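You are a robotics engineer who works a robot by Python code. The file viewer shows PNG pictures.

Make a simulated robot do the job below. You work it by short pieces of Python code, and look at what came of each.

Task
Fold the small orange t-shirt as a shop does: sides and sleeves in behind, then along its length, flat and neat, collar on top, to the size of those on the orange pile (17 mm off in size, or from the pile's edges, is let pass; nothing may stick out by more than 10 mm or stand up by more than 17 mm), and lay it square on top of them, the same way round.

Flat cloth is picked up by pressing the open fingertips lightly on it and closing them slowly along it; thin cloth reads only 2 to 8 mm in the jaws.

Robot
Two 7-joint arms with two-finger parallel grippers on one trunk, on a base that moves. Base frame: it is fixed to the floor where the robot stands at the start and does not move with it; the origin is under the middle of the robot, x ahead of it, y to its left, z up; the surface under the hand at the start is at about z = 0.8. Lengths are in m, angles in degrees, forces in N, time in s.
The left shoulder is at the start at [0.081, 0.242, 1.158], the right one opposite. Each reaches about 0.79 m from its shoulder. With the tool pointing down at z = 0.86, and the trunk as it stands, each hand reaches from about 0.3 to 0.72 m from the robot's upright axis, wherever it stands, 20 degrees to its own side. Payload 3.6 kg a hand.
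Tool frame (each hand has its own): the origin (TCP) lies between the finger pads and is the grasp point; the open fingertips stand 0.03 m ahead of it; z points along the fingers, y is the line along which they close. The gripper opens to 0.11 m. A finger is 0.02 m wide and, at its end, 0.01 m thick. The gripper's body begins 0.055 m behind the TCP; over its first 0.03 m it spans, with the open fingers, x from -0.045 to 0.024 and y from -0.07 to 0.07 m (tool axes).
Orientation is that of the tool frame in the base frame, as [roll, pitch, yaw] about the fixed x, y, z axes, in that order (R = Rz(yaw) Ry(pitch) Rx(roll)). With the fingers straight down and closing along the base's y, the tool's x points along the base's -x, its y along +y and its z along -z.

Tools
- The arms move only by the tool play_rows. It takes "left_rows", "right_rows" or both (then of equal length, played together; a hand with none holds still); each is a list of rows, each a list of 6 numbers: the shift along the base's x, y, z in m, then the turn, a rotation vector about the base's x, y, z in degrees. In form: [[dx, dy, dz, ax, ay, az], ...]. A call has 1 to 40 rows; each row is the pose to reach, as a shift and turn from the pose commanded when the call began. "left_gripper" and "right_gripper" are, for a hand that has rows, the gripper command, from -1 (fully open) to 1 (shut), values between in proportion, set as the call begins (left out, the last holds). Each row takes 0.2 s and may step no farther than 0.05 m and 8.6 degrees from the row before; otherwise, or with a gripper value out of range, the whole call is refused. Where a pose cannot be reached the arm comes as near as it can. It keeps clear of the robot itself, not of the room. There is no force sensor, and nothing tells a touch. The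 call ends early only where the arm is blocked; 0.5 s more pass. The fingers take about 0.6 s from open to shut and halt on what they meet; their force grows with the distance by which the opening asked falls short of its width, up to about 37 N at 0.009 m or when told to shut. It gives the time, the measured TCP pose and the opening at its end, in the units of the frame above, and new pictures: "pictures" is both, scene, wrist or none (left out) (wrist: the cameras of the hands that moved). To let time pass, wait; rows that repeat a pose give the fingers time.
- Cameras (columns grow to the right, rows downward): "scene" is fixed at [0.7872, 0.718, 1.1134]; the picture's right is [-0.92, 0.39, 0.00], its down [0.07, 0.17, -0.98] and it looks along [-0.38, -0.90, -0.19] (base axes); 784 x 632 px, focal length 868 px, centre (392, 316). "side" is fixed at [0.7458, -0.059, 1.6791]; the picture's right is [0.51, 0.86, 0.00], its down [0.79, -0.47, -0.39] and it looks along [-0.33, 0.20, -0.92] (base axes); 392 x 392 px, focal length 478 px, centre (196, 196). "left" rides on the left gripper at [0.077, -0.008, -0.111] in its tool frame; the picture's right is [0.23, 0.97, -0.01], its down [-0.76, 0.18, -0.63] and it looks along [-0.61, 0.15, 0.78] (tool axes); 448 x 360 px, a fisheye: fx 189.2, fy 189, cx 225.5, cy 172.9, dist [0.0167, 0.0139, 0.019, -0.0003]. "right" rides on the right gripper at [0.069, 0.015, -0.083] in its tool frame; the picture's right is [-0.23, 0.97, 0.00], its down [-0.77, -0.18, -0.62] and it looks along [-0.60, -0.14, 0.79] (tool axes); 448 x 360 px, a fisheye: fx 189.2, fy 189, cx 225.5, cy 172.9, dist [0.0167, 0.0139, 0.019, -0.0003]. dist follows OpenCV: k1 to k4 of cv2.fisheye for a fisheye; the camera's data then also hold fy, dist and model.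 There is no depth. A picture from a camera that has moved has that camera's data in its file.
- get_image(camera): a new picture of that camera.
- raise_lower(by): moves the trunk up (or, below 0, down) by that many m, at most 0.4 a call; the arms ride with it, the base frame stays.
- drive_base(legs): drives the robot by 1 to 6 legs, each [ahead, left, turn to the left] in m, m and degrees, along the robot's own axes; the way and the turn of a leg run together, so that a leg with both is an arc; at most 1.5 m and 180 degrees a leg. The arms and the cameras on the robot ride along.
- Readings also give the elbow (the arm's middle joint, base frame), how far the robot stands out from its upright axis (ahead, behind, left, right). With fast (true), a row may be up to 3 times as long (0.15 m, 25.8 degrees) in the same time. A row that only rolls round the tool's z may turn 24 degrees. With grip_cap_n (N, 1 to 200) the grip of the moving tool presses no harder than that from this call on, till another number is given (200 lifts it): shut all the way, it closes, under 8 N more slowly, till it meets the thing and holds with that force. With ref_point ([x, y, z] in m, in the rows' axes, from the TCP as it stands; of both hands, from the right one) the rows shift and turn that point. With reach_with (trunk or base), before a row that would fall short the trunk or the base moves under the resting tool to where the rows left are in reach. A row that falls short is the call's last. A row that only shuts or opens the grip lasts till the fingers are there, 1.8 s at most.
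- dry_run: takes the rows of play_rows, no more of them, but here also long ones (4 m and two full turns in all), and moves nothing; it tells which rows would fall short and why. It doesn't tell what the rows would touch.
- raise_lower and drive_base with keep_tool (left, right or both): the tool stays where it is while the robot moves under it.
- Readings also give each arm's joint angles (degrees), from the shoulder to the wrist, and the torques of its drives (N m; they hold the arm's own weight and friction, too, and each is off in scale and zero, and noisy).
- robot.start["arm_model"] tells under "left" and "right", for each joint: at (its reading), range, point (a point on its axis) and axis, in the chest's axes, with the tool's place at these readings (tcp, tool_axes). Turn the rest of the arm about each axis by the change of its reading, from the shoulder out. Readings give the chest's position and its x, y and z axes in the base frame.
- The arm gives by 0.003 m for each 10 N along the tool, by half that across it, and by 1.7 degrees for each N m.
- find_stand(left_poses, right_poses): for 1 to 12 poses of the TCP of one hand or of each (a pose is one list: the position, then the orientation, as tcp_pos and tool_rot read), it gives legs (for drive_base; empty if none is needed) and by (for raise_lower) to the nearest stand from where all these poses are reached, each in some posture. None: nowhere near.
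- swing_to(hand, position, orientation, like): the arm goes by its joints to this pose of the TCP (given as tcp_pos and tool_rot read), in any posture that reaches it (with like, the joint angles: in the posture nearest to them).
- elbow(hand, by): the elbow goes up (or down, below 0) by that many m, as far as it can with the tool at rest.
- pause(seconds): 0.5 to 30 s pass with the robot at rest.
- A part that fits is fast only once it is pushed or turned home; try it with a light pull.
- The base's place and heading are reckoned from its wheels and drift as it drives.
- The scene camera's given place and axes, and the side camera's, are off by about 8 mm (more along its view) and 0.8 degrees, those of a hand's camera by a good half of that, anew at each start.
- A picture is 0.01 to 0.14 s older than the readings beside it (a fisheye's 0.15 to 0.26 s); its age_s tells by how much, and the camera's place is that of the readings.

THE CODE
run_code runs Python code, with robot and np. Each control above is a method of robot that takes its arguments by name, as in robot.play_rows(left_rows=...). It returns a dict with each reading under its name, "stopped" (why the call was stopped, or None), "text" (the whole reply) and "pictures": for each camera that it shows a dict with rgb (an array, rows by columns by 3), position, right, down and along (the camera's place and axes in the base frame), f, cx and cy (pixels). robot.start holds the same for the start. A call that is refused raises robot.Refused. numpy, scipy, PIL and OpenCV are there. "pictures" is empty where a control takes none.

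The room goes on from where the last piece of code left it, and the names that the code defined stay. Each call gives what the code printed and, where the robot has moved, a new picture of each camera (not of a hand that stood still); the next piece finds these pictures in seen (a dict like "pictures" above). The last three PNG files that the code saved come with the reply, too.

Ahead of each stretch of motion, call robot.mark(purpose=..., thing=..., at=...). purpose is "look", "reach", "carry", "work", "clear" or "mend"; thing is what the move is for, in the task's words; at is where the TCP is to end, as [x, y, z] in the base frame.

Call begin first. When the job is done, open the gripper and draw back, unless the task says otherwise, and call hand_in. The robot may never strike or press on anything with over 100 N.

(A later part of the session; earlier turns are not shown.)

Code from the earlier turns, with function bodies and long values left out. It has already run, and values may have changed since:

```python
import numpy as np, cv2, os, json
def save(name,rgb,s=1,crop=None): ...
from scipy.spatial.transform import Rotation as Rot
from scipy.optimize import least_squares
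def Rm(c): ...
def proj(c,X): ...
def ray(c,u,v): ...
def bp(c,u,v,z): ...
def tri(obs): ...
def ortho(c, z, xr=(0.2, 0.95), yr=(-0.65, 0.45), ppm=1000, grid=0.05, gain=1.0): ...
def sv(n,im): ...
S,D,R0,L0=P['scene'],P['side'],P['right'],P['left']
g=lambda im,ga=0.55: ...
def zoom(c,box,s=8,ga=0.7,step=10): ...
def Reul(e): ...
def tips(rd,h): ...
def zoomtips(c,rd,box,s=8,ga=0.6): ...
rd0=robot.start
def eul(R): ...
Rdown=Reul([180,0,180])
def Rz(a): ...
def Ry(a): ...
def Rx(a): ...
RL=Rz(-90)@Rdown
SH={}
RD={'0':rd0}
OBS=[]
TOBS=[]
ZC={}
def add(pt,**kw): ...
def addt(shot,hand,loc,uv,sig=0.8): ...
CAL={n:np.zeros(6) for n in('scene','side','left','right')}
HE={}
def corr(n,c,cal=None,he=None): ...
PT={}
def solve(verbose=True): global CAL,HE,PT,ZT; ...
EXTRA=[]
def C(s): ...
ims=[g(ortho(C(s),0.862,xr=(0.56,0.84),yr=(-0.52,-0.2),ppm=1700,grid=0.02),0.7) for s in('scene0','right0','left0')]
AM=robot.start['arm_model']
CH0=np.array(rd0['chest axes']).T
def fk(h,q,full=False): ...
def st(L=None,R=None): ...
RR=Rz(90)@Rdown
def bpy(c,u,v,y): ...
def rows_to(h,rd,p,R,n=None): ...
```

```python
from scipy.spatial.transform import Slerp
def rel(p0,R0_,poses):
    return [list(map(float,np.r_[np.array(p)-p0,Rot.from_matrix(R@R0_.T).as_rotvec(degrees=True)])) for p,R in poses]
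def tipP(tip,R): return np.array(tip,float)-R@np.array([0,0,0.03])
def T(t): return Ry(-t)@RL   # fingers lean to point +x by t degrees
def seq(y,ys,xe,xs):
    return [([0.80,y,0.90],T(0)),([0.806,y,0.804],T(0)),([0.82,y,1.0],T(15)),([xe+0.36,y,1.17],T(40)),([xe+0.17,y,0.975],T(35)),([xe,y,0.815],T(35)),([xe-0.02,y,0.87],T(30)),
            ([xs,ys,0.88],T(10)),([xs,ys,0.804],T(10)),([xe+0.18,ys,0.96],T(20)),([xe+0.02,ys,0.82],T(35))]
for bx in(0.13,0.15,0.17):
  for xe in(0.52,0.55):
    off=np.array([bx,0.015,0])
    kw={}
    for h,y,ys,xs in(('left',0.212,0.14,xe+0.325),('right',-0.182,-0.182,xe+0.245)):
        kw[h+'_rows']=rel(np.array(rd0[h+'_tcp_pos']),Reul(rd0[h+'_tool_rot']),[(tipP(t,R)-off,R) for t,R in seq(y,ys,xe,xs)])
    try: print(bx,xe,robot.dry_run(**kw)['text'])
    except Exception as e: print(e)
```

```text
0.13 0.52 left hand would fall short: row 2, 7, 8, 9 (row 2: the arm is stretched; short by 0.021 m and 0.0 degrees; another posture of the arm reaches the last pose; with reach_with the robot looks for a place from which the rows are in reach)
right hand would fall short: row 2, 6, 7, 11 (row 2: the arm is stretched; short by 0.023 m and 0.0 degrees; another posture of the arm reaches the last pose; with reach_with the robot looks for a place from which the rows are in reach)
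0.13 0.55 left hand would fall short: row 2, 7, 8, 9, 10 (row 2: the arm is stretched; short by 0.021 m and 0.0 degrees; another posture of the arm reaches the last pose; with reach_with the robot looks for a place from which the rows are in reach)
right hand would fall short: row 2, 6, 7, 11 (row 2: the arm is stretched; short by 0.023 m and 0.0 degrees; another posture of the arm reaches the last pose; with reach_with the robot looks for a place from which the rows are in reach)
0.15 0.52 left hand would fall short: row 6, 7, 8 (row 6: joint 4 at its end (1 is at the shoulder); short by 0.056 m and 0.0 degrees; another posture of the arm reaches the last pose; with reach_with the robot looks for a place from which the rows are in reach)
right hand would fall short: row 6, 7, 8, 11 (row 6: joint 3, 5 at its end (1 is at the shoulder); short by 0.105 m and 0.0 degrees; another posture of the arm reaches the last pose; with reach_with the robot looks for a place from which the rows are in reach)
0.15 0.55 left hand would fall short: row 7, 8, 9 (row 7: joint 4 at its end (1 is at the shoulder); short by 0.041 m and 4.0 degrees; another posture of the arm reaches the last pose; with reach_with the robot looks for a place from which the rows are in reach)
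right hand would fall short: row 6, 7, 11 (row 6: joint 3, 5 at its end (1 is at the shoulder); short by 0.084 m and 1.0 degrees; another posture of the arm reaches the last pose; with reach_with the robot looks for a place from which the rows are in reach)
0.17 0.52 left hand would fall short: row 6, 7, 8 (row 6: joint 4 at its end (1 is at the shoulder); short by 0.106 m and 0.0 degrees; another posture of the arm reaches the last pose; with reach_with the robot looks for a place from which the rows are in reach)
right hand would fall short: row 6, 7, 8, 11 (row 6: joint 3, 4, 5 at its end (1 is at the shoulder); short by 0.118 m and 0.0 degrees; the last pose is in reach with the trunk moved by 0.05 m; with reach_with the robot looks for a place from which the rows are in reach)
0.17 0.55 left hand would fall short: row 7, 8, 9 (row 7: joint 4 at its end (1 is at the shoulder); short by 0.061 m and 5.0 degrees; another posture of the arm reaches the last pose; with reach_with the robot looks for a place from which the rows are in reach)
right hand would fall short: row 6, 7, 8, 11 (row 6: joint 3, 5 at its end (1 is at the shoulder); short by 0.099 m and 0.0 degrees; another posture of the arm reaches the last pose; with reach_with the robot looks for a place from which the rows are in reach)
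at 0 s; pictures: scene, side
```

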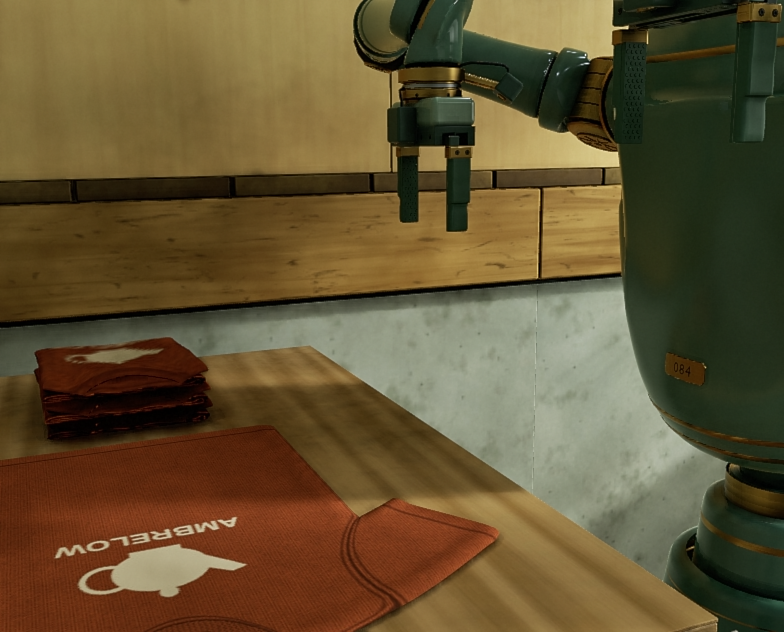

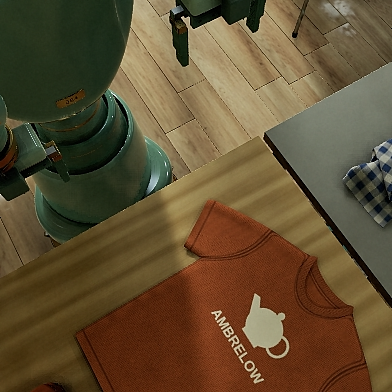

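```python
import shutil; print(shutil.which('gcc'),shutil.which('cc'),os.cpu_count())
try:
    import numba; print('numba')
except Exception as e: print(e)
for h in('left','right'):
    m=AM[h]; q=np.array(m['at'])
    for j4 in(2,30,60,90,120,144):
        q2=q.copy();q2[3]=j4; X,Tt,pts,axs=fk(h,q2,True); print(h,j4,round(np.linalg.norm(pts[5]-pts[1]),3),end='; ')
    print(); X,Tt,pts,axs=fk(h,q,True); print(np.linalg.norm(X-pts[5]),[round(float(np.degrees(np.arccos(axs[i]@axs[i+1]))),1) for i in range(6)])
def rod(a,t):
    K=np.array([[0,-a[2],a[1]],[a[2],0,-a[0]],[-a[1],a[0],0]]); return np.eye(3)+np.sin(t)*K+(1-np.cos(t))*K@K
MD={h:(np.array(AM[h]['axis'])/np.linalg.norm(AM[h]['axis'],axis=1)[:,None],np.array(AM[h]['point']),np.array(AM[h]['at']),np.array(AM[h]['tcp']),Rot.from_matrix(np.array(AM[h]['tool_axes']).T).as_matrix(),np.array(AM[h]['range'])) for h in AM}
def fk(h,q,full=False):
    A,Pn,at,tcp,TA,rg=MD[h]; R=np.eye(3); t=np.zeros(3); pts=np.zeros((7,3)); axs=np.zeros((7,3))
    for i in range(7):
        pts[i]=R@Pn[i]+t; axs[i]=R@A[i]; Ri=rod(A[i],np.radians(q[i]-at[i])); t=t+R@(Pn[i]-Ri@Pn[i]); R=R@Ri
    return (R@tcp+t,R@TA,pts,axs) if full else (R@tcp+t,R@TA)
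def chest(bx,by,hd,pitch=9.91,dz=0):
    Rb=Rz(hd); c=np.array([0.36*np.sin(np.radians(pitch))+0.002,0,1.1609+0.36*(np.cos(np.radians(pitch))-np.cos(np.radians(9.91)))+dz])
    return np.array([bx,by,0])+Rb@c,Rb@Ry(pitch)
def ik(h,ch,p,R,q0,it=60,w=0.15):
    c,Rc=ch; pt=Rc.T@(np.array(p)-c); Rt=Rc.T@R; q=np.array(q0,float); rg=MD[h][5]; mid=rg.mean(1); hw=(rg[:,1]-rg[:,0])/2
    for k in range(it):
        X,Tt,pts,axs=fk(h,q,True); e=np.r_[pt-X,0.2*Rot.from_matrix(Rt@Tt.T).as_rotvec()]
        J=np.vstack([np.cross(axs,X-pts).T,0.2*axs.T]); Ji=J.T@np.linalg.inv(J@J.T+1e-4*np.eye(6))
        u=(q-mid)/hw; n=-(u**7)*w*(k<it-8)
        dq=np.degrees(Ji@e+(np.eye(7)-Ji@J)@n); dq*=min(1,10/np.abs(dq).max()); q=np.clip(q+dq,rg[:,0],rg[:,1])
    X,Tt,pts,axs=fk(h,q,True)
    return q,np.linalg.norm(pt-X),np.degrees(np.linalg.norm(Rot.from_matrix(Rt@Tt.T).as_rotvec())),c+Rc@pts[3]
def interp(poses,n=4):
    out=[poses[0]]
    for (p0,R0_),(p1,R1) in zip(poses,poses[1:]):
        rv=Rot.from_matrix(R1@R0_.T).as_rotvec()
        for i in range(1,n+1): out.append((np.array(p0)+(np.array(p1)-p0)*i/n,Rot.from_rotvec(rv*i/n).as_matrix()@R0_))
    return out
def follow(h,ch,poses,q,n=4):
    for i,(p,R) in enumerate(interp(poses,n)):
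        q,e,a,el=ik(h,ch,p,R,q,25)
        if i%n==0: print(h[0],np.round(p,3),q.round(0),'err %.3f %.1f'%(e,a),el.round(2))
    return q
bx=0.16; xe=0.55
for h,y,ys,xs in(('left',0.212,0.14,xe+0.325),('right',-0.182,-0.182,xe+0.245)):
    follow(h,chest(bx,0.015,0),[(np.array(rd0[h+'_tcp_pos'])+[bx,0.015,0],Reul(rd0[h+'_tool_rot']))]+[(tipP(t,R),R) for t,R in seq(y,ys,xe,xs)],rd0[h+'_joint angles'])
```

```text
None None 2
No module named 'numba'
left 2 0.601; left 30 0.595; left 60 0.549; left 90 0.466; left 120 0.351; left 144 0.242; 
0.19005170349144468 [90.0, 90.0, 90.0, 90.0, 60.0, 60.0]
right 2 0.601; right 30 0.595; right 60 0.549; right 90 0.466; right 120 0.351; right 144 0.242; 
0.18999110505494723 [90.0, 90.0, 90.0, 90.0, 60.0, 60.0]
l [0.516 0.222 1.143] [ 141.   53.  -99.  126.  162. -116.  111.] err 0.000 0.0 [0.41 0.49 1.29]
l [0.8   0.212 0.93 ] [  91.   21.  -79.   55.  115. -112.  -21.] err 0.000 0.0 [0.54 0.34 1.12]
l [0.806 0.212 0.834] [  81.   15.  -74.   43.  101. -101.  -33.] err 0.000 0.0 [0.54 0.31 1.07]
l [0.812 0.212 1.029] [  97.   28.  -75.   70.  109. -111.  -14.] err 0.000 0.0 [0.53 0.38 1.15]
l [0.891 0.212 1.193] [110.  21. -70.  56.  92. -98. -28.] err 0.000 0.0 [0.54 0.34 1.22]
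l [0.703 0.212 1.   ] [ 93.  49. -82. 119.  85. -99.  12.] err 0.000 0.0 [0.47 0.47 1.13]
l [0.533 0.212 0.84 ] [  62.   56.  -94.  143.   47. -105.   35.] err 0.000 0.0 [0.4  0.5  1.03]
l [0.515 0.212 0.896] [  68.   57.  -86.  144.   70. -116.   39.] err 0.045 7.7 [0.41 0.5  1.06]
l [0.87 0.14 0.91] [ 93.  -8. -70.   7.  92. -90. -49.] err 0.004 0.6 [0.55 0.19 1.13]
l [0.87  0.14  0.834] [ 85.  -8. -65.   7.  81. -79. -52.] err 0.013 1.8 [0.54 0.19 1.09]
l [0.72  0.14  0.988] [  21.  102.  124.    2.  129. -161.  -72.] err 0.774 77.4 [0.21 0.56 1.24]
l [0.553 0.14  0.845] [ 170.  147.  125.    2.  120. -100. -172.] err 0.766 119.0 [0.17 0.41 0.89]
r [ 0.55  -0.123  1.053] [ 123.   40.  -98.  124. -104.  103. -130.] err 0.000 0.0 [ 0.48 -0.41  1.26]
r [ 0.8   -0.182  0.93 ] [ 102.   21. -103.   55. -111.   97.  -87.] err 0.000 0.0 [ 0.54 -0.31  1.16]
r [ 0.806 -0.182  0.834] [  91.   16. -102.   43. -111.   88.  -88.] err 0.000 0.0 [ 0.55 -0.28  1.1 ]
r [ 0.812 -0.182  1.029] [ 113.   28. -102.   70. -114.   92.  -75.] err 0.000 0.0 [ 0.53 -0.35  1.22]
r [ 0.891 -0.182  1.193] [ 124.   22. -101.   56. -116.   80.  -77.] err 0.000 0.0 [ 0.52 -0.32  1.27]
r [ 0.703 -0.182  1.   ] [ 118.   47. -112.  119. -142.   79.  -31.] err 0.000 0.0 [ 0.47 -0.44  1.22]
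r [ 0.533 -0.182  0.84 ] [ 116.   24. -147.  144. -164.   86.   29.] err 0.034 17.7 [ 0.53 -0.34  1.22]
r [ 0.515 -0.182  0.896] [ 124.   37. -146.  144. -164.   83.   15.] err 0.044 10.9 [ 0.49 -0.4   1.24]
r [ 0.79  -0.182  0.91 ] [ 103.   28. -107.   72. -113.   81.  -68.] err 0.000 0.0 [ 0.53 -0.35  1.16]
r [ 0.79  -0.182  0.834] [  93.   26. -105.   67. -117.   75.  -67.] err 0.000 0.0 [ 0.53 -0.34  1.11]
r [ 0.72  -0.182  0.988] [ 113.   42. -106.  104. -125.   85.  -50.] err 0.000 0.0 [ 0.49 -0.42  1.21]
r [ 0.553 -0.182  0.845] [ 115.   31. -147.  142. -164.   84.   20.] err 0.048 17.6 [ 0.52 -0.37  1.21]
at 0 s; pictures: none, as the robot has not moved
```

```python
for x in(0.66,0.68,0.70,0.73,0.76,0.79):
    r=robot.dry_run(left_rows=rel(np.array(rd0['left_tcp_pos']),Reul(rd0['left_tool_rot']),[([x,0.197,0.834],RL)])); print(x,r['text'])
print(r.keys())
```

```text
0.66 every row is in reach
0.68 left hand would fall short: row 1 (row 1: the arm is stretched; short by 0.013 m and 3.0 degrees; the last pose is in reach with the trunk moved by -0.15 m; with reach_with the robot looks for a place from which the rows are in reach)
0.7 left hand would fall short: row 1 (row 1: the arm is stretched; short by 0.036 m and 7.0 degrees; the last pose is in reach with the trunk moved by -0.15 m; with reach_with the robot looks for a place from which the rows are in reach)
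0.73 left hand would fall short: row 1 (row 1: the arm is stretched; short by 0.068 m and 12.0 degrees; the last pose is in reach with the trunk moved by -0.25 m; with reach_with the robot looks for a place from which the rows are in reach)
0.76 left hand would fall short: row 1 (row 1: the arm is stretched; short by 0.102 m and 18.0 degrees; the last pose is in reach with the trunk moved by -0.2 m; with reach_with the robot looks for a place from which the rows are in reach)
0.79 left hand would fall short: row 1 (row 1: the arm is stretched; short by 0.134 m and 22.0 degrees; no clear posture reaches the last pose from here; it does with the base 0.1 m ahead and 0.0 to the left and the trunk moved by -0.15; with reach_with the robot looks for a place from which the rows are in reach)
dict_keys(['stopped', 'text', 'left hand would fall short', 'pictures'])
at 0 s; pictures: scene, side
```

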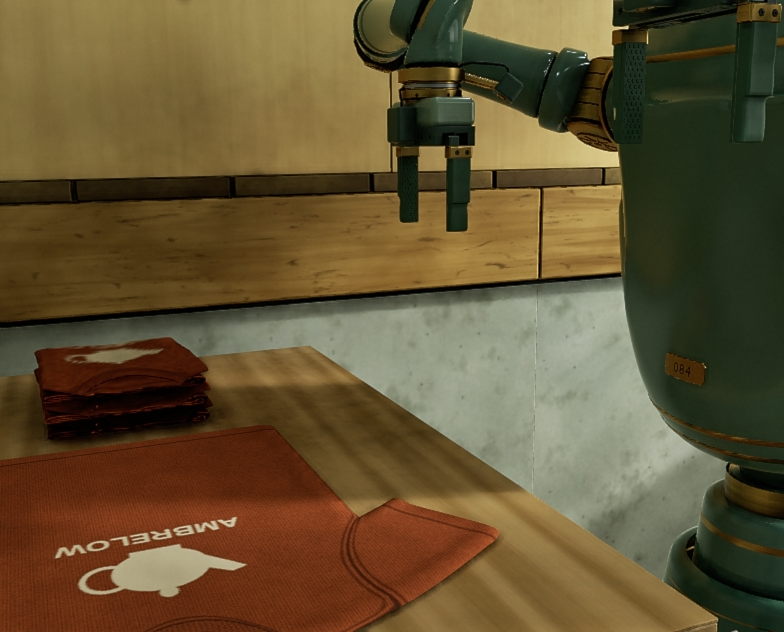

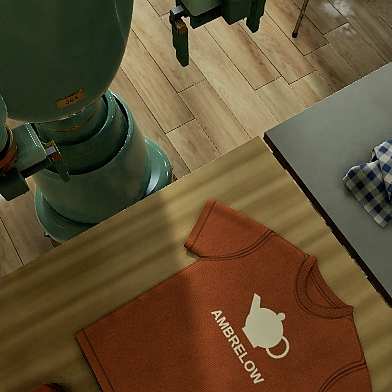

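```python
robot.mark(purpose='reach',thing='small orange t-shirt',at=[0.805,0.212,0.834])
r=robot.drive_base(legs=[[0.167,0.015,0.2]])
print(r['text']); rd=r
```

```text
time_s: 2.6
left_tcp_pos: [0.5198, 0.2241, 1.1422]
left_tool_rot: [-179.6, 0.3, -179.8]
left_width: 0.11
left_joint angles: [134.0, 53.1, -91.7, 125.7, 163.3, -121.4, 116.4]
left_joint torques: [6.59, -2.43, 8.26, -4.38, -0.14, -0.09, 0.07]
left_elbow: [0.4182, 0.491, 1.2751]
right_tcp_pos: [0.5546, -0.1202, 1.0526]
right_tool_rot: [179.7, 0.0, -179.7]
right_width: 0.11
right_joint angles: [122.3, 40.0, -97.7, 123.7, -104.6, 104.0, -130.8]
right_joint torques: [10.83, -0.72, 7.83, -2.5, 0.03, 0.12, -0.08]
right_elbow: [0.4861, -0.4029, 1.2521]
trunk travel left (down, up): [-0.274, 0.489]
robot x, y, heading: [0.1645, 0.0162, 0.2]
stands out: [0.45, 0.31, 0.54, 0.48]
chest position: [0.2269, 0.0166, 1.161]
chest axes: [[0.985, 0.0035, -0.1728], [-0.0037, 1.0, -0.0005], [0.1727, 0.0011, 0.985]]
at 3 s; pictures: scene, right, left, side
```

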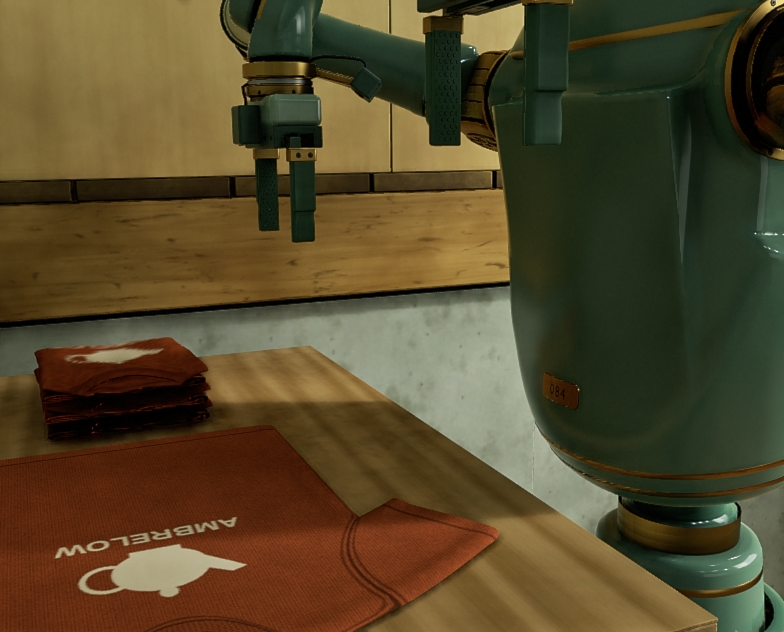

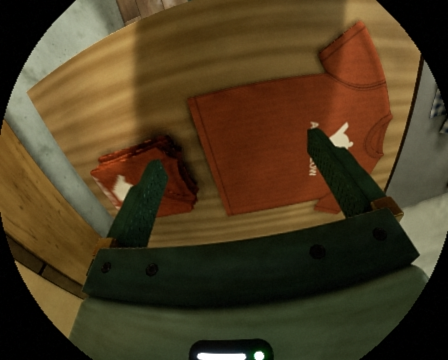

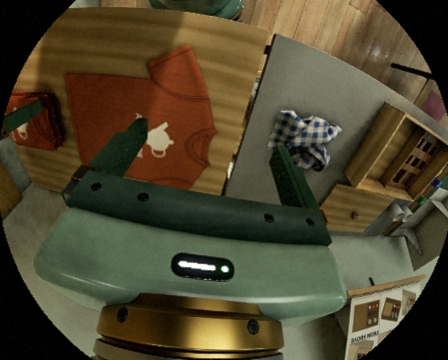

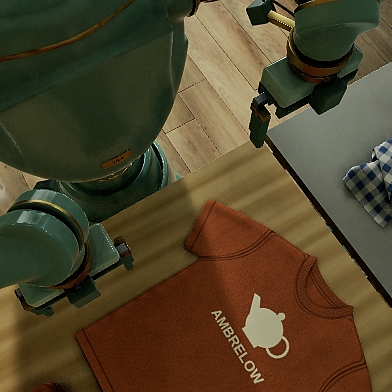

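```python
def shot(rid,rd_,pics):
    RD[rid]=rd_
    for n,c in pics.items(): SH[n+rid]=(n,c,rid)
print(seen.keys(), list(r['pictures'].keys()))
shot('1',rd,seen)
def zl(s,box,sc=6,ga=0.7,names=None,step=10):
    n,c,rid=SH[s]; cc=C(s); im=zoom(c,box,sc,ga,step)
    for k,X in PT.items():
        if names is not None and k not in names: continue
        uv=((proj(cc,X)-box[:2])*sc).astype(int)
        if np.abs(uv).max()<5000: cv2.drawMarker(im,tuple(map(int,uv)),(0,255,0),cv2.MARKER_CROSS,8,1); cv2.putText(im,k,(int(uv[0])+4,int(uv[1])-4),0,0.4,(0,255,0),1)
    for h in('left','right'):
        for f_ in tips(RD[rid],h):
            uv=((proj(cc,f_+HE.get((rid,h),0))-box[:2])*sc).astype(np.int32); cv2.polylines(im,[uv],True,(255,0,255),1)
    return im
sv('z1.png',zl('right1',(20,10,430,230),4))
sv('z2.png',zl('left1',(0,20,280,200),5))
sv('z3.png',np.hstack([zl('scene1',(245,200,325,260),6),zl('scene1',(420,110,570,170),6),zl('side1',(235,110,295,170),6)]))
```

```text
dict_keys(['scene', 'right', 'left', 'side']) ['scene']
at 3 s; pictures: z1.png, z2.png, z3.png
```

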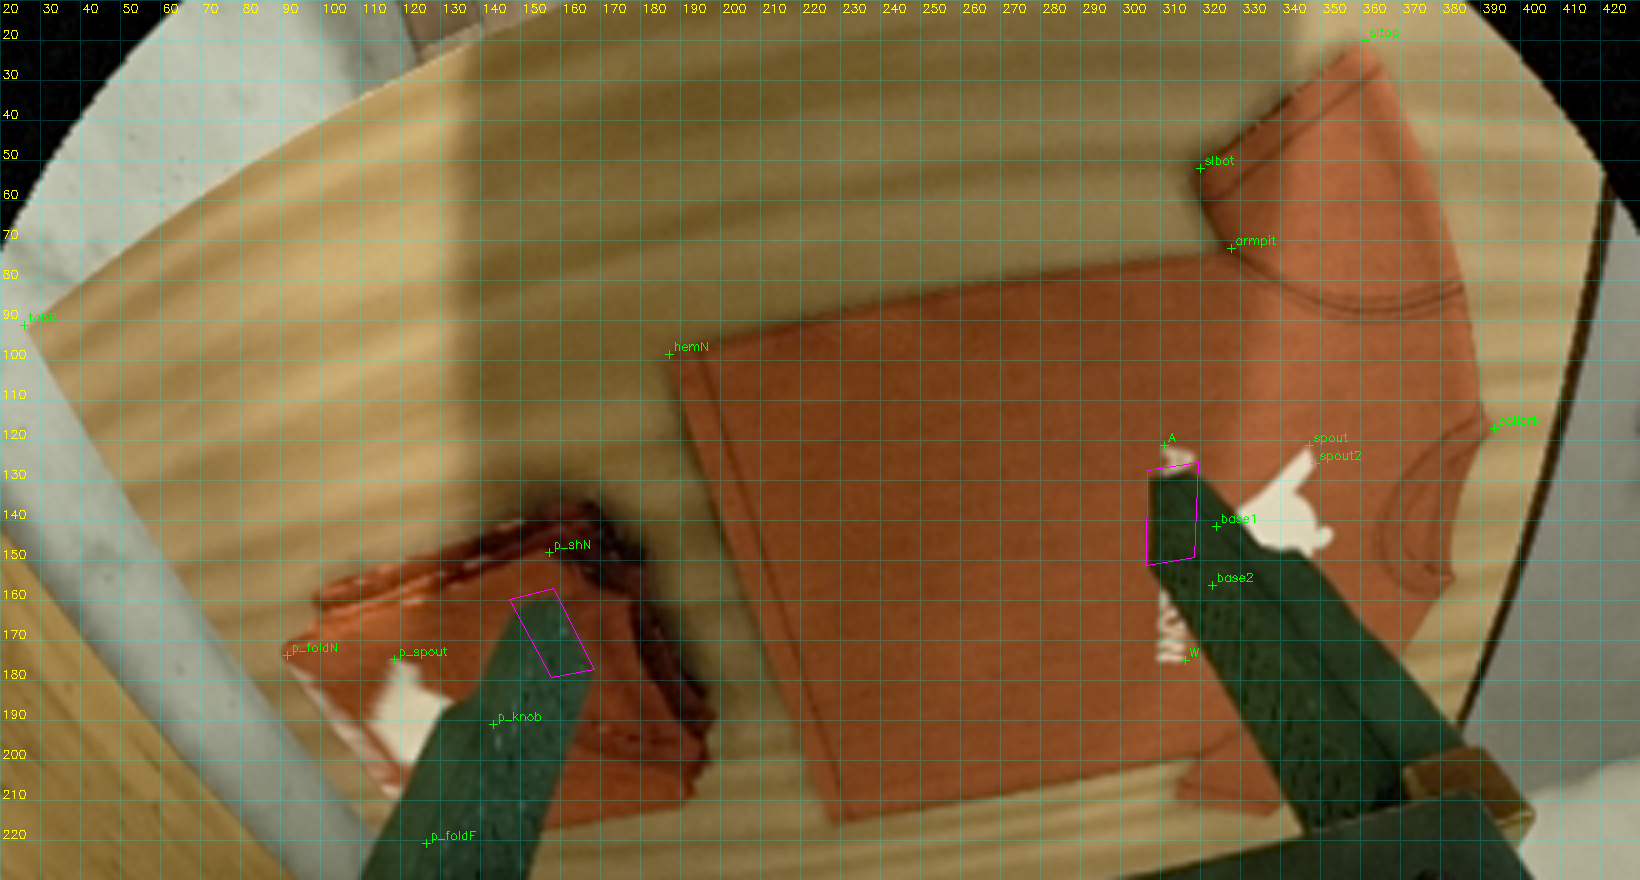

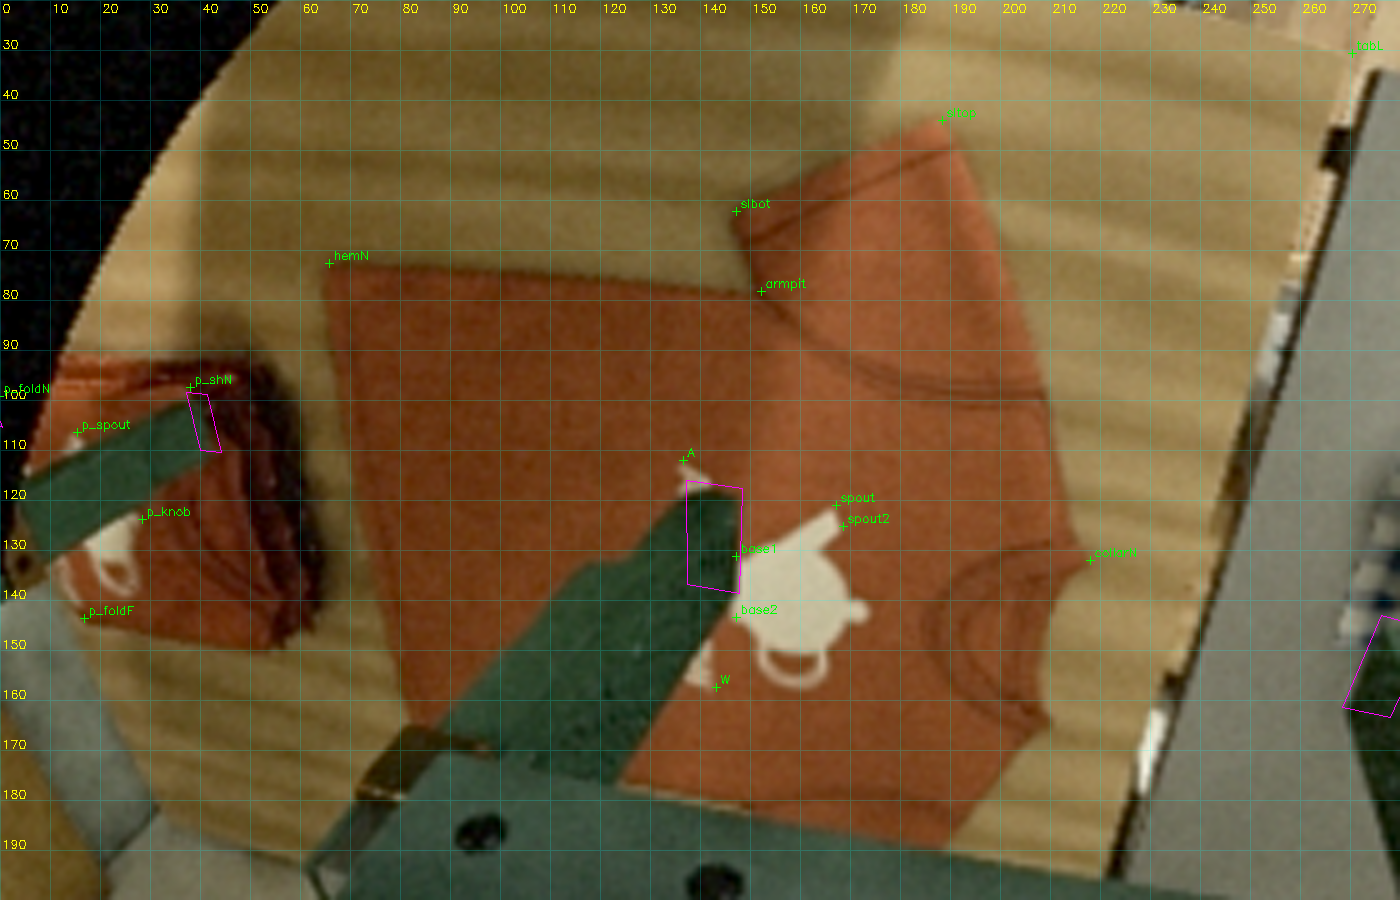

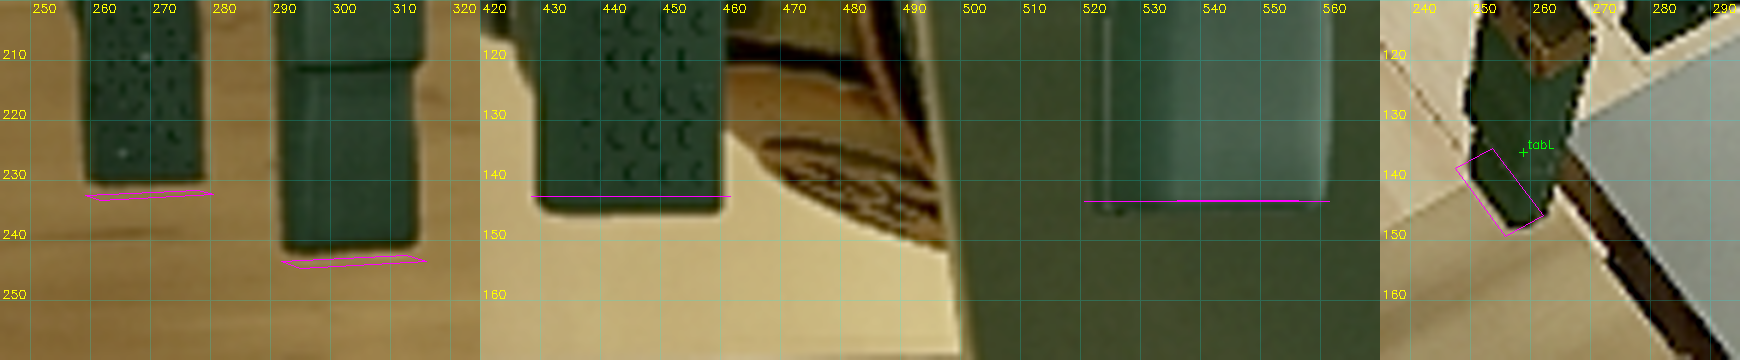

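```python
from scipy.interpolate import PchipInterpolator
add('A',right1=(310.7,121.3),left1=(136.3,112.3)); add('W',right1=(316,175.3),left1=(143,157.3))
add('spout',right1=(346.7,121.7),left1=(166.7,121.3)); add('hemN',right1=(187,98.5,1),left1=(65.3,72.8,1))
add('collarN',right1=(393.5,117),left1=(218,132)); add('collarF',side0=(353.7,307),right1=(383.5,154.7),left1=(210,164.2)); ZC['collarF']=(.004,.002)
add('hemF',right1=(228,216.3,1)); ZC['hemF']=(.004,.002)
add('tabR',right1=(26,91,1)); add('p_spout',right1=(118.5,175)); add('p_foldN',right1=(91,172,1.5)); add('p_foldF',left1=(17,144.5,1.5))
addt('scene1','right',(0,-.06,.03),(269.2,230.2)); addt('scene1','right',(0,.06,.03),(303.3,241.8))
addt('scene1','left',(0,-.06,.03),(444.7,145.3)); addt('scene1','left',(0,.06,.03),(541.5,145))
addt('side1','left',(-.009,-.06,.03),(259.7,147.3))
solve()
CMD={}
def sync(rd_,hands=('left','right')):
    for h in hands: CMD[h]=(np.array(rd_[h+'_tcp_pos']),Reul(rd_[h+'_tool_rot']))
def tipof(h): p,R=CMD[h]; return p+R@np.array([0,0,.03])
def mkpath(h,wps,ns,lin=False):
    # wps: (tip,R) ; ns rows per leg
    p0,R0_=CMD[h]; tp=np.array([tipof(h)]+[w[0] for w in wps],float); t=np.r_[0,np.cumsum(ns)]
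    Rs=Rot.from_matrix([R0_]+[w[1] for w in wps]); ts=np.arange(1,t[-1]+1)
    tt=np.stack([np.interp(ts,t,tp[:,i]) for i in range(3)],1) if lin or len(t)<3 else PchipInterpolator(t,tp)(ts)
    Rr=Slerp(t,Rs)(ts).as_matrix()
    return [(tipP(a,R),R) for a,R in zip(tt,Rr)]
def gcmd(w): return float(np.clip(1-w/0.055,-1,1))
LOG=[]
def go(L=None,R=None,ns=None,gl=None,gr=None,dry=False,lin=False,quiet=False,**kw):
    global rd
    a={}; ps={}
    for h,w,gg in(('left',L,gl),('right',R,gr)):
        if w is None: continue
        ps[h]=mkpath(h,w,ns,lin); a[h+'_rows']=rel(*CMD[h],ps[h])
        if gg is not None and not dry: a[h+'_gripper']=gcmd(gg)
    if dry: print(robot.dry_run(**a)['text']); return
    rd=robot.play_rows(**a,**kw); LOG.append(rd)
    for h in ps: CMD[h]=ps[h][-1]
    if rd['stopped']: print('STOPPED',rd['stopped']); print(rd['text'])
    if not quiet: rep()
    return rd
def rep():
    print('t',rd['time_s'],'chest',rd['chest position'],[ (k,v) for k,v in rd.items() if 'short' in k])
    for h in('left','right'):
        p=np.array(rd[h+'_tcp_pos']);Rr=Reul(rd[h+'_tool_rot'])
        print(h,'tip',(p+Rr[:,2]*.03).round(4),'dev mm',((p-CMD[h][0])*1000).round(1),'rot',Rot.from_matrix(Rr@CMD[h][1].T).as_rotvec(degrees=True).round(1),'w',rd[h+'_width'],'q',np.round(rd[h+'_joint angles']),'tq',rd[h+'_joint torques'],'el',np.round(rd[h+'_elbow'],2))
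sync(rd)
Lw=[([0.70,0.215,0.99],Rz(-60)@Rdown),([0.802,0.212,0.86],RL)]; Rw=[([0.71,-0.165,0.96],Rz(-60)@Rdown),([0.808,-0.182,0.87],RL)]
go(Lw,Rw,[8,6],dry=True)
```

```text
cost 22.332634548296504 ZT 0.8047 +- 0.0022
scene [-1.8 -1.8 15.6] [ 0.33  0.5  -0.39]
side [-2.8  3.2  5.2] [ 0.38 -0.1  -0.26]
left [ 1.4 -1.   1.5] [-0.37 -0.07 -0.2 ]
right [-4.9 -0.7 -2.4] [-0.42 -0.08  0.12]
('0', 'left') [ 0.2  0.6 -2.1]
('0', 'right') [-0.5  0.6  2.3]
('1', 'left') [ 0.3  0.8 -1.4]
('1', 'right') [-0.1  0.4  1.9]
A [0.645  0.0286 0.8086] [1.9 2.  2.2]
W [0.7876 0.0474 0.809 ] [2.2 2.1 2.3]
armpit [0.5505 0.0657 0.8078] [2.2 3.  2.5]
base1 [0.6968 0.0602 0.8089] [2.  2.2 2.2]
base2 [0.7352 0.0608 0.8089] [2.1 2.2 2.2]
collarF [0.7676 0.2516 0.8085] [2.6 2.5 2.7]
collarN [0.6605 0.2501 0.8087] [2.3 2.3 2.6]
hemF [ 0.8816 -0.1901  0.8087] [5.8 3.7 2.9]
hemN [ 0.5547 -0.1934  0.8083] [2.  2.3 2.5]
p_foldF [ 0.7914 -0.4439  0.8601] [3.2 8.6 3.9]
p_foldN [ 0.626  -0.4391  0.8636] [2.9 6.3 3.7]
p_knob [ 0.7008 -0.3372  0.8614] [2.6 3.4 2.7]
p_shN [ 0.6114 -0.2591  0.8621] [2.2 3.8 2.5]
p_spout [ 0.6448 -0.3674  0.8659] [2.2 3.  2.4]
slbot [0.513  0.0504 0.8108] [2.4 2.9 2.9]
sltop [0.4594 0.1387 0.8079] [2.2 2.5 2.7]
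spout [0.6568 0.1145 0.8089] [2.  2.  2.2]
spout2 [0.6678 0.1193 0.8087] [2.  2.2 2.2]
tabL [0.3878 0.3032 0.8044] [2.1 2.2 2.2]
tabR [ 0.3994 -0.5606  0.8047] [2.7 4.8 2.2]
[('right', 'left0', array([-1.9, -0.7]))]
every row is in reach
at 3 s; pictures: scene, side
```

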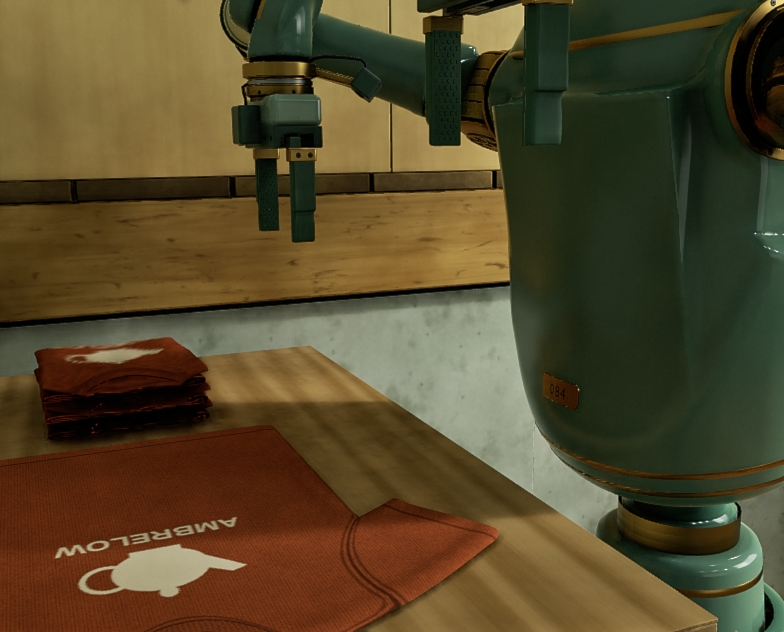

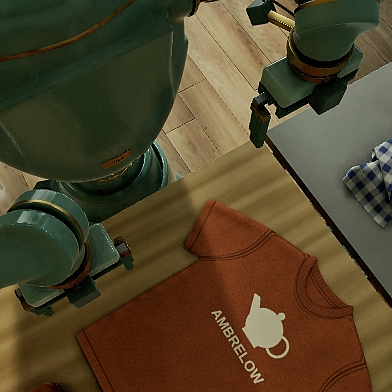

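```python
robot.mark(purpose='reach',thing='small orange t-shirt',at=[0.8045,0.212,0.836])
Lw=[([0.70,0.215,0.98],Rz(-60)@Rdown),([0.8045,0.212,0.84],RL)]; Rw=[([0.72,-0.165,0.945],Rz(-60)@Rdown),([0.8095,-0.180,0.84],RL)]
go(Lw,Rw,[8,7],gl=0.042,gr=0.042)
```

```text
t 6.6 chest [0.2264, 0.0159, 1.1609] []
left tip [0.8041 0.2119 0.8399] dev mm [-0.4  0.  -0.1] rot [-0.2  0.  -0.1] w 0.0416 q [  79.   16.  -61.   50.   98. -114.  -26.] tq [12.57, -0.02, 7.05, 2.75, -0.2, -0.16, 0.08] el [0.54 0.32 1.06]
right tip [ 0.8092 -0.1808  0.8407] dev mm [-0.3 -0.7  0.7] rot [-0.2 -0.   0.2] w 0.0421 q [  94.   18. -101.   48. -113.   92.  -88.] tq [17.75, 0.39, 6.28, -1.96, 0.14, 0.08, -0.14] el [ 0.55 -0.29  1.12]
at 7 s; pictures: scene, right, left, side
```

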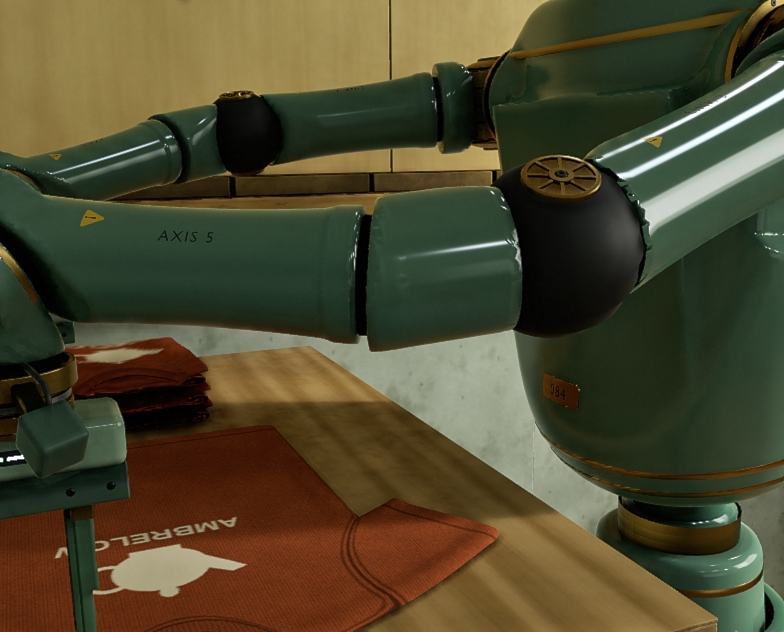

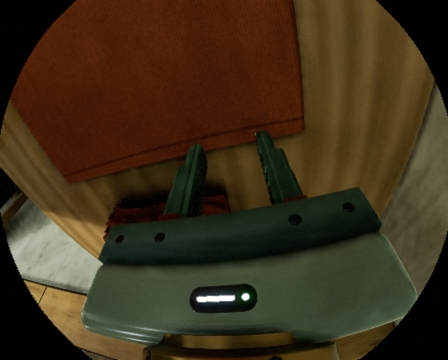

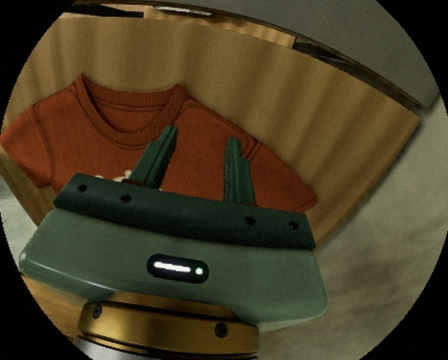

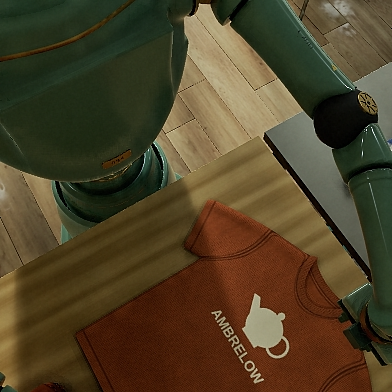

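```python
shot('2',rd,seen)
sv('z1.png',zl('right2',(50,100,330,230),5))
sv('z2.png',zl('left2',(0,60,340,220),4))
sv('z3.png',np.hstack([ortho(C('left2'),ZT+.004,xr=(0.6,1.0),yr=(0.1,0.32),ppm=2500,grid=0.02,gain=1.5),ortho(C('right2'),ZT+.004,xr=(0.53,0.93),yr=(-0.3,-0.08),ppm=2500,grid=0.02,gain=1.5)]))
```

```text
at 7 s; pictures: z1.png, z2.png, z3.png
```

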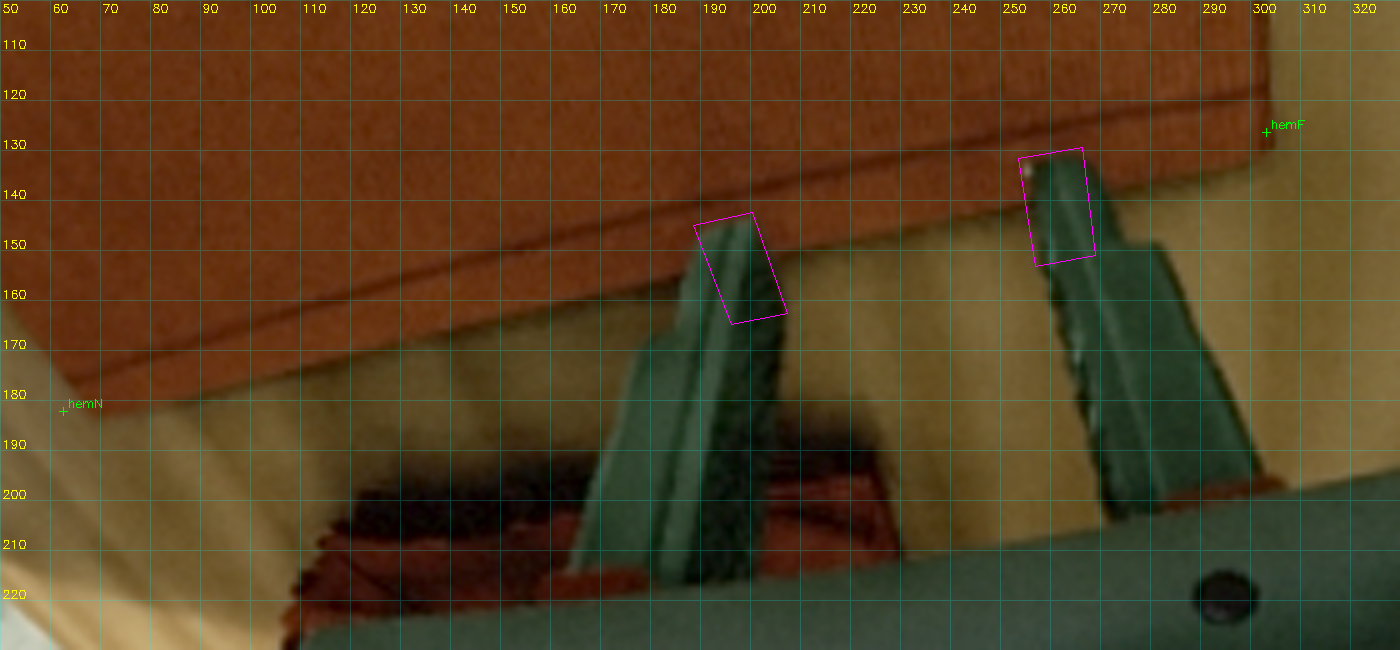

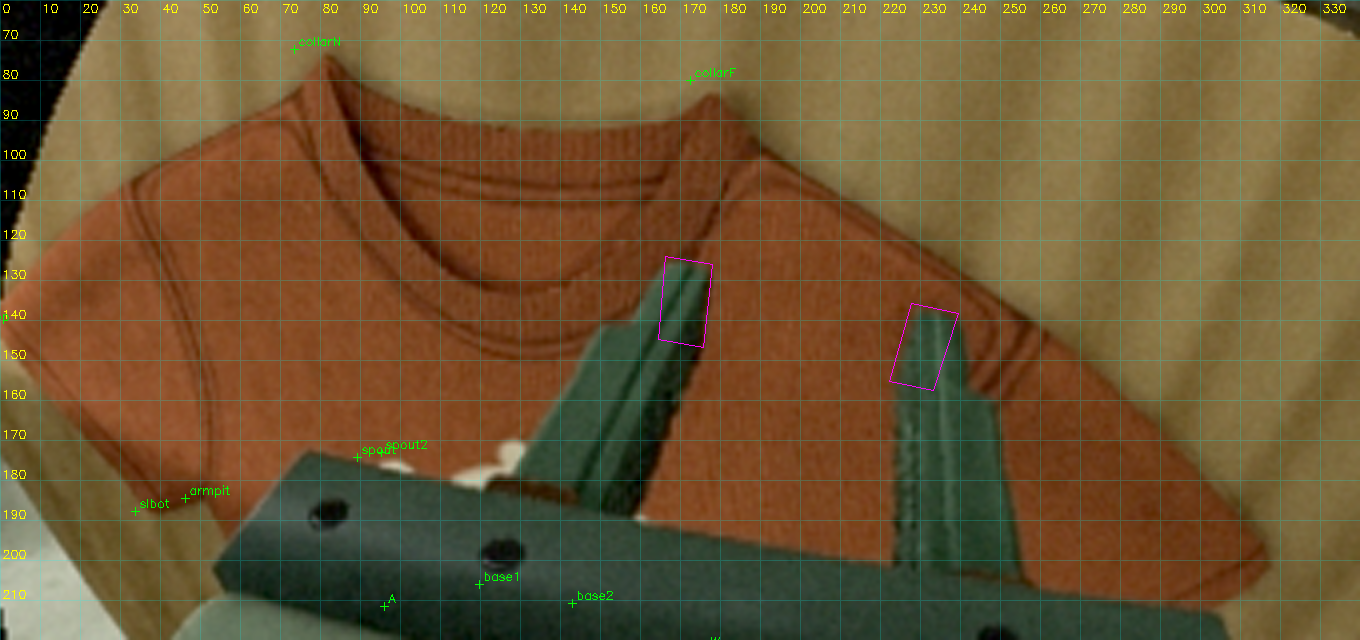

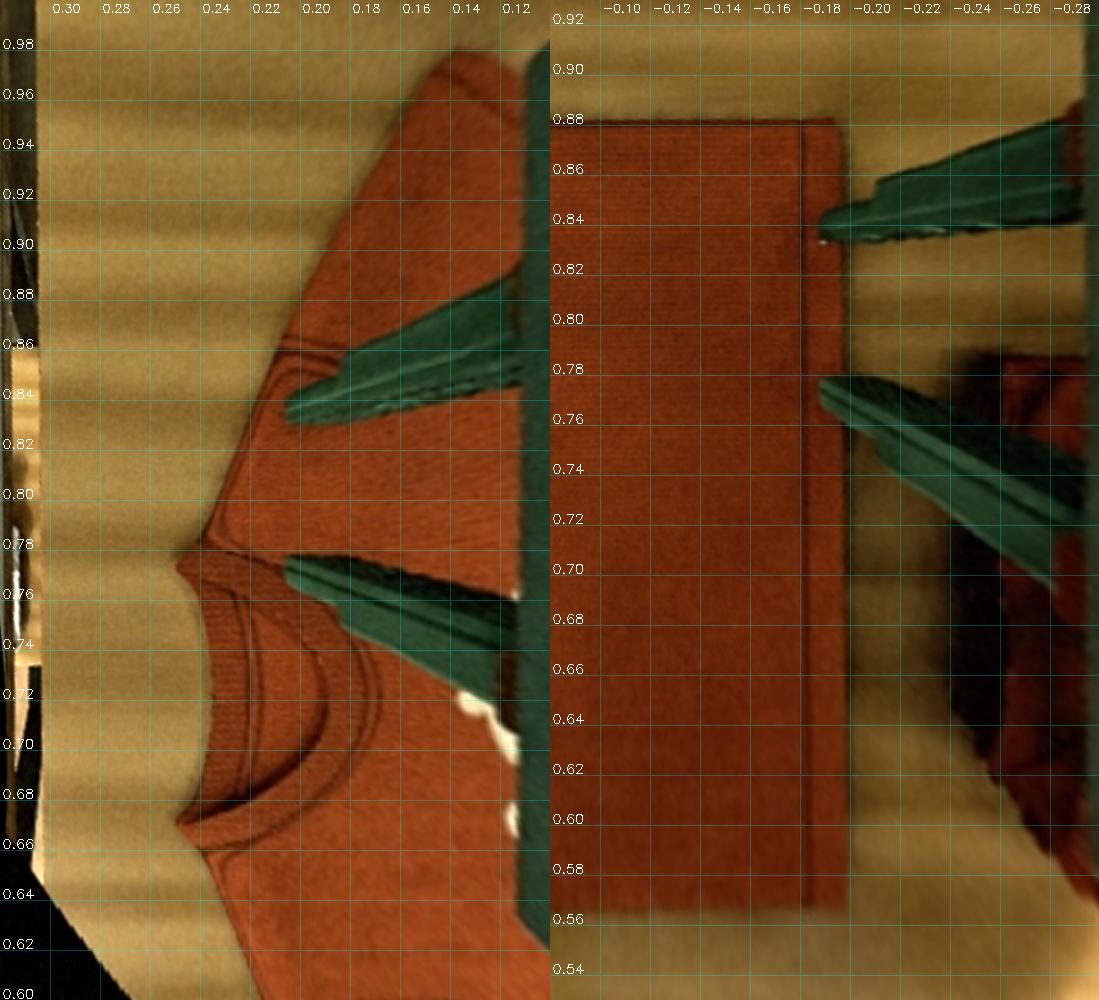

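```python
add('collarN',left2=(82,73.7)); add('collarF',left2=(178,83.3)); add('armpit',left2=(51,185,1.5)); add('slbot',left2=(38.5,187.5,2))
add('hemN',right2=(69.5,183.7,1)); add('hemF',right2=(304.8,130,1))
add('knob',scene0=(169.3,591.5),side0=(281.5,316.3),right1=(351,143.7),left1=(171.3,142.3),left2=(128,173.5)); ZC['knob']=(.004,.001)
add('seamN',side0=(271.5,230.7,1.5),right1=(385.7,82,1.5),left1=(209.3,99.5,1.5),left2=(33,106,1.5)); ZC['seamN']=(.004,.002)
add('seamF',side0=(365,362.5,1.5),left2=(258,140,1.5)); ZC['seamF']=(.004,.002)
add('sltopF',left2=(317,201,2)); ZC['sltopF']=(.005,.002)
addt('right2','right',(.009,-.021,.03),(199.5,143.7)); addt('right2','right',(.009,.021,.03),(255,132.5))
addt('left2','left',(.009,-.021,.03),(177.3,126.5)); addt('left2','left',(.009,.021,.03),(227.7,138))
solve()
sv('z3.png',np.hstack([ortho(C('left2'),ZT+.004,xr=(0.6,1.0),yr=(0.1,0.32),ppm=2500,grid=0.02,gain=1.5),ortho(C('right2'),ZT+.004,xr=(0.53,0.93),yr=(-0.3,-0.08),ppm=2500,grid=0.02,gain=1.5)]))
```

```text
cost 39.139432755038555 ZT 0.802 +- 0.0019
scene [-4.1 -0.7 11. ] [ 0.33  0.4  -0.49]
side [-3.3  2.1 -0.1] [ 0.57 -0.12 -0.47]
left [ 2.  -0.8  0.9] [-0.44  0.11 -0.15]
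right [-4.4 -0.7 -2.6] [-0.39  0.17  0.07]
('0', 'left') [ 0.2  1.4 -2.6]
('0', 'right') [-0.7 -0.8  1.7]
('1', 'left') [ 1.2  1.  -1.6]
('1', 'right') [ 0.7 -1.4  1.3]
('2', 'left') [-1.3  1.7 -0.2]
('2', 'right') [-0.9  1.8  1.6]
A [0.6469 0.0264 0.806 ] [1.7 1.9 2. ]
W [0.7907 0.0449 0.8064] [1.9 2.  2. ]
armpit [0.5519 0.064  0.8048] [2.2 2.7 2.3]
base1 [0.6992 0.0582 0.8063] [1.8 2.1 2. ]
base2 [0.738  0.0585 0.8063] [1.8 2.1 2. ]
collarF [0.7711 0.2507 0.8055] [2.  1.9 2.4]
collarN [0.6645 0.2501 0.8037] [2.  1.9 2.1]
hemF [ 0.8836 -0.1948  0.8063] [2.6 2.6 2.7]
hemN [ 0.5557 -0.1977  0.8053] [1.9 2.1 2.1]
knob [0.7179 0.1309 0.8066] [1.8 1.9 2. ]
p_foldF [ 0.7936 -0.4498  0.8587] [3.1 8.4 3.8]
p_foldN [ 0.6269 -0.4444  0.862 ] [2.8 6.1 3.6]
p_knob [ 0.7024 -0.3416  0.8598] [2.4 3.1 2.6]
p_shN [ 0.6125 -0.2627  0.8604] [2.1 3.6 2.3]
p_spout [ 0.6459 -0.372   0.8643] [2.  2.7 2.2]
seamF [0.8591 0.2097 0.8062] [2.5 2.4 2.6]
seamN [0.579  0.2078 0.8054] [2.4 2.3 2.4]
slbot [0.5141 0.0487 0.8076] [2.4 2.7 2.7]
sltop [0.4602 0.138  0.8051] [2.2 2.5 2.4]
sltopF [0.9803 0.1383 0.807 ] [5.6 4.9 2.8]
spout [0.6589 0.1129 0.8062] [1.8 1.9 2. ]
spout2 [0.67   0.1178 0.8061] [1.8 2.1 2. ]
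tabL [0.3884 0.3042 0.8017] [2.1 2.1 1.9]
tabR [ 0.398  -0.5673  0.8021] [2.6 4.4 1.9]
[('slbot', 'scene0', array([-1.8,  0.8])), ('right', 'left0', array([-1.9, -0.8])), ('right', 'right2', array([ 1.7, -0.1]))]
at 7 s; pictures: z3.png
```

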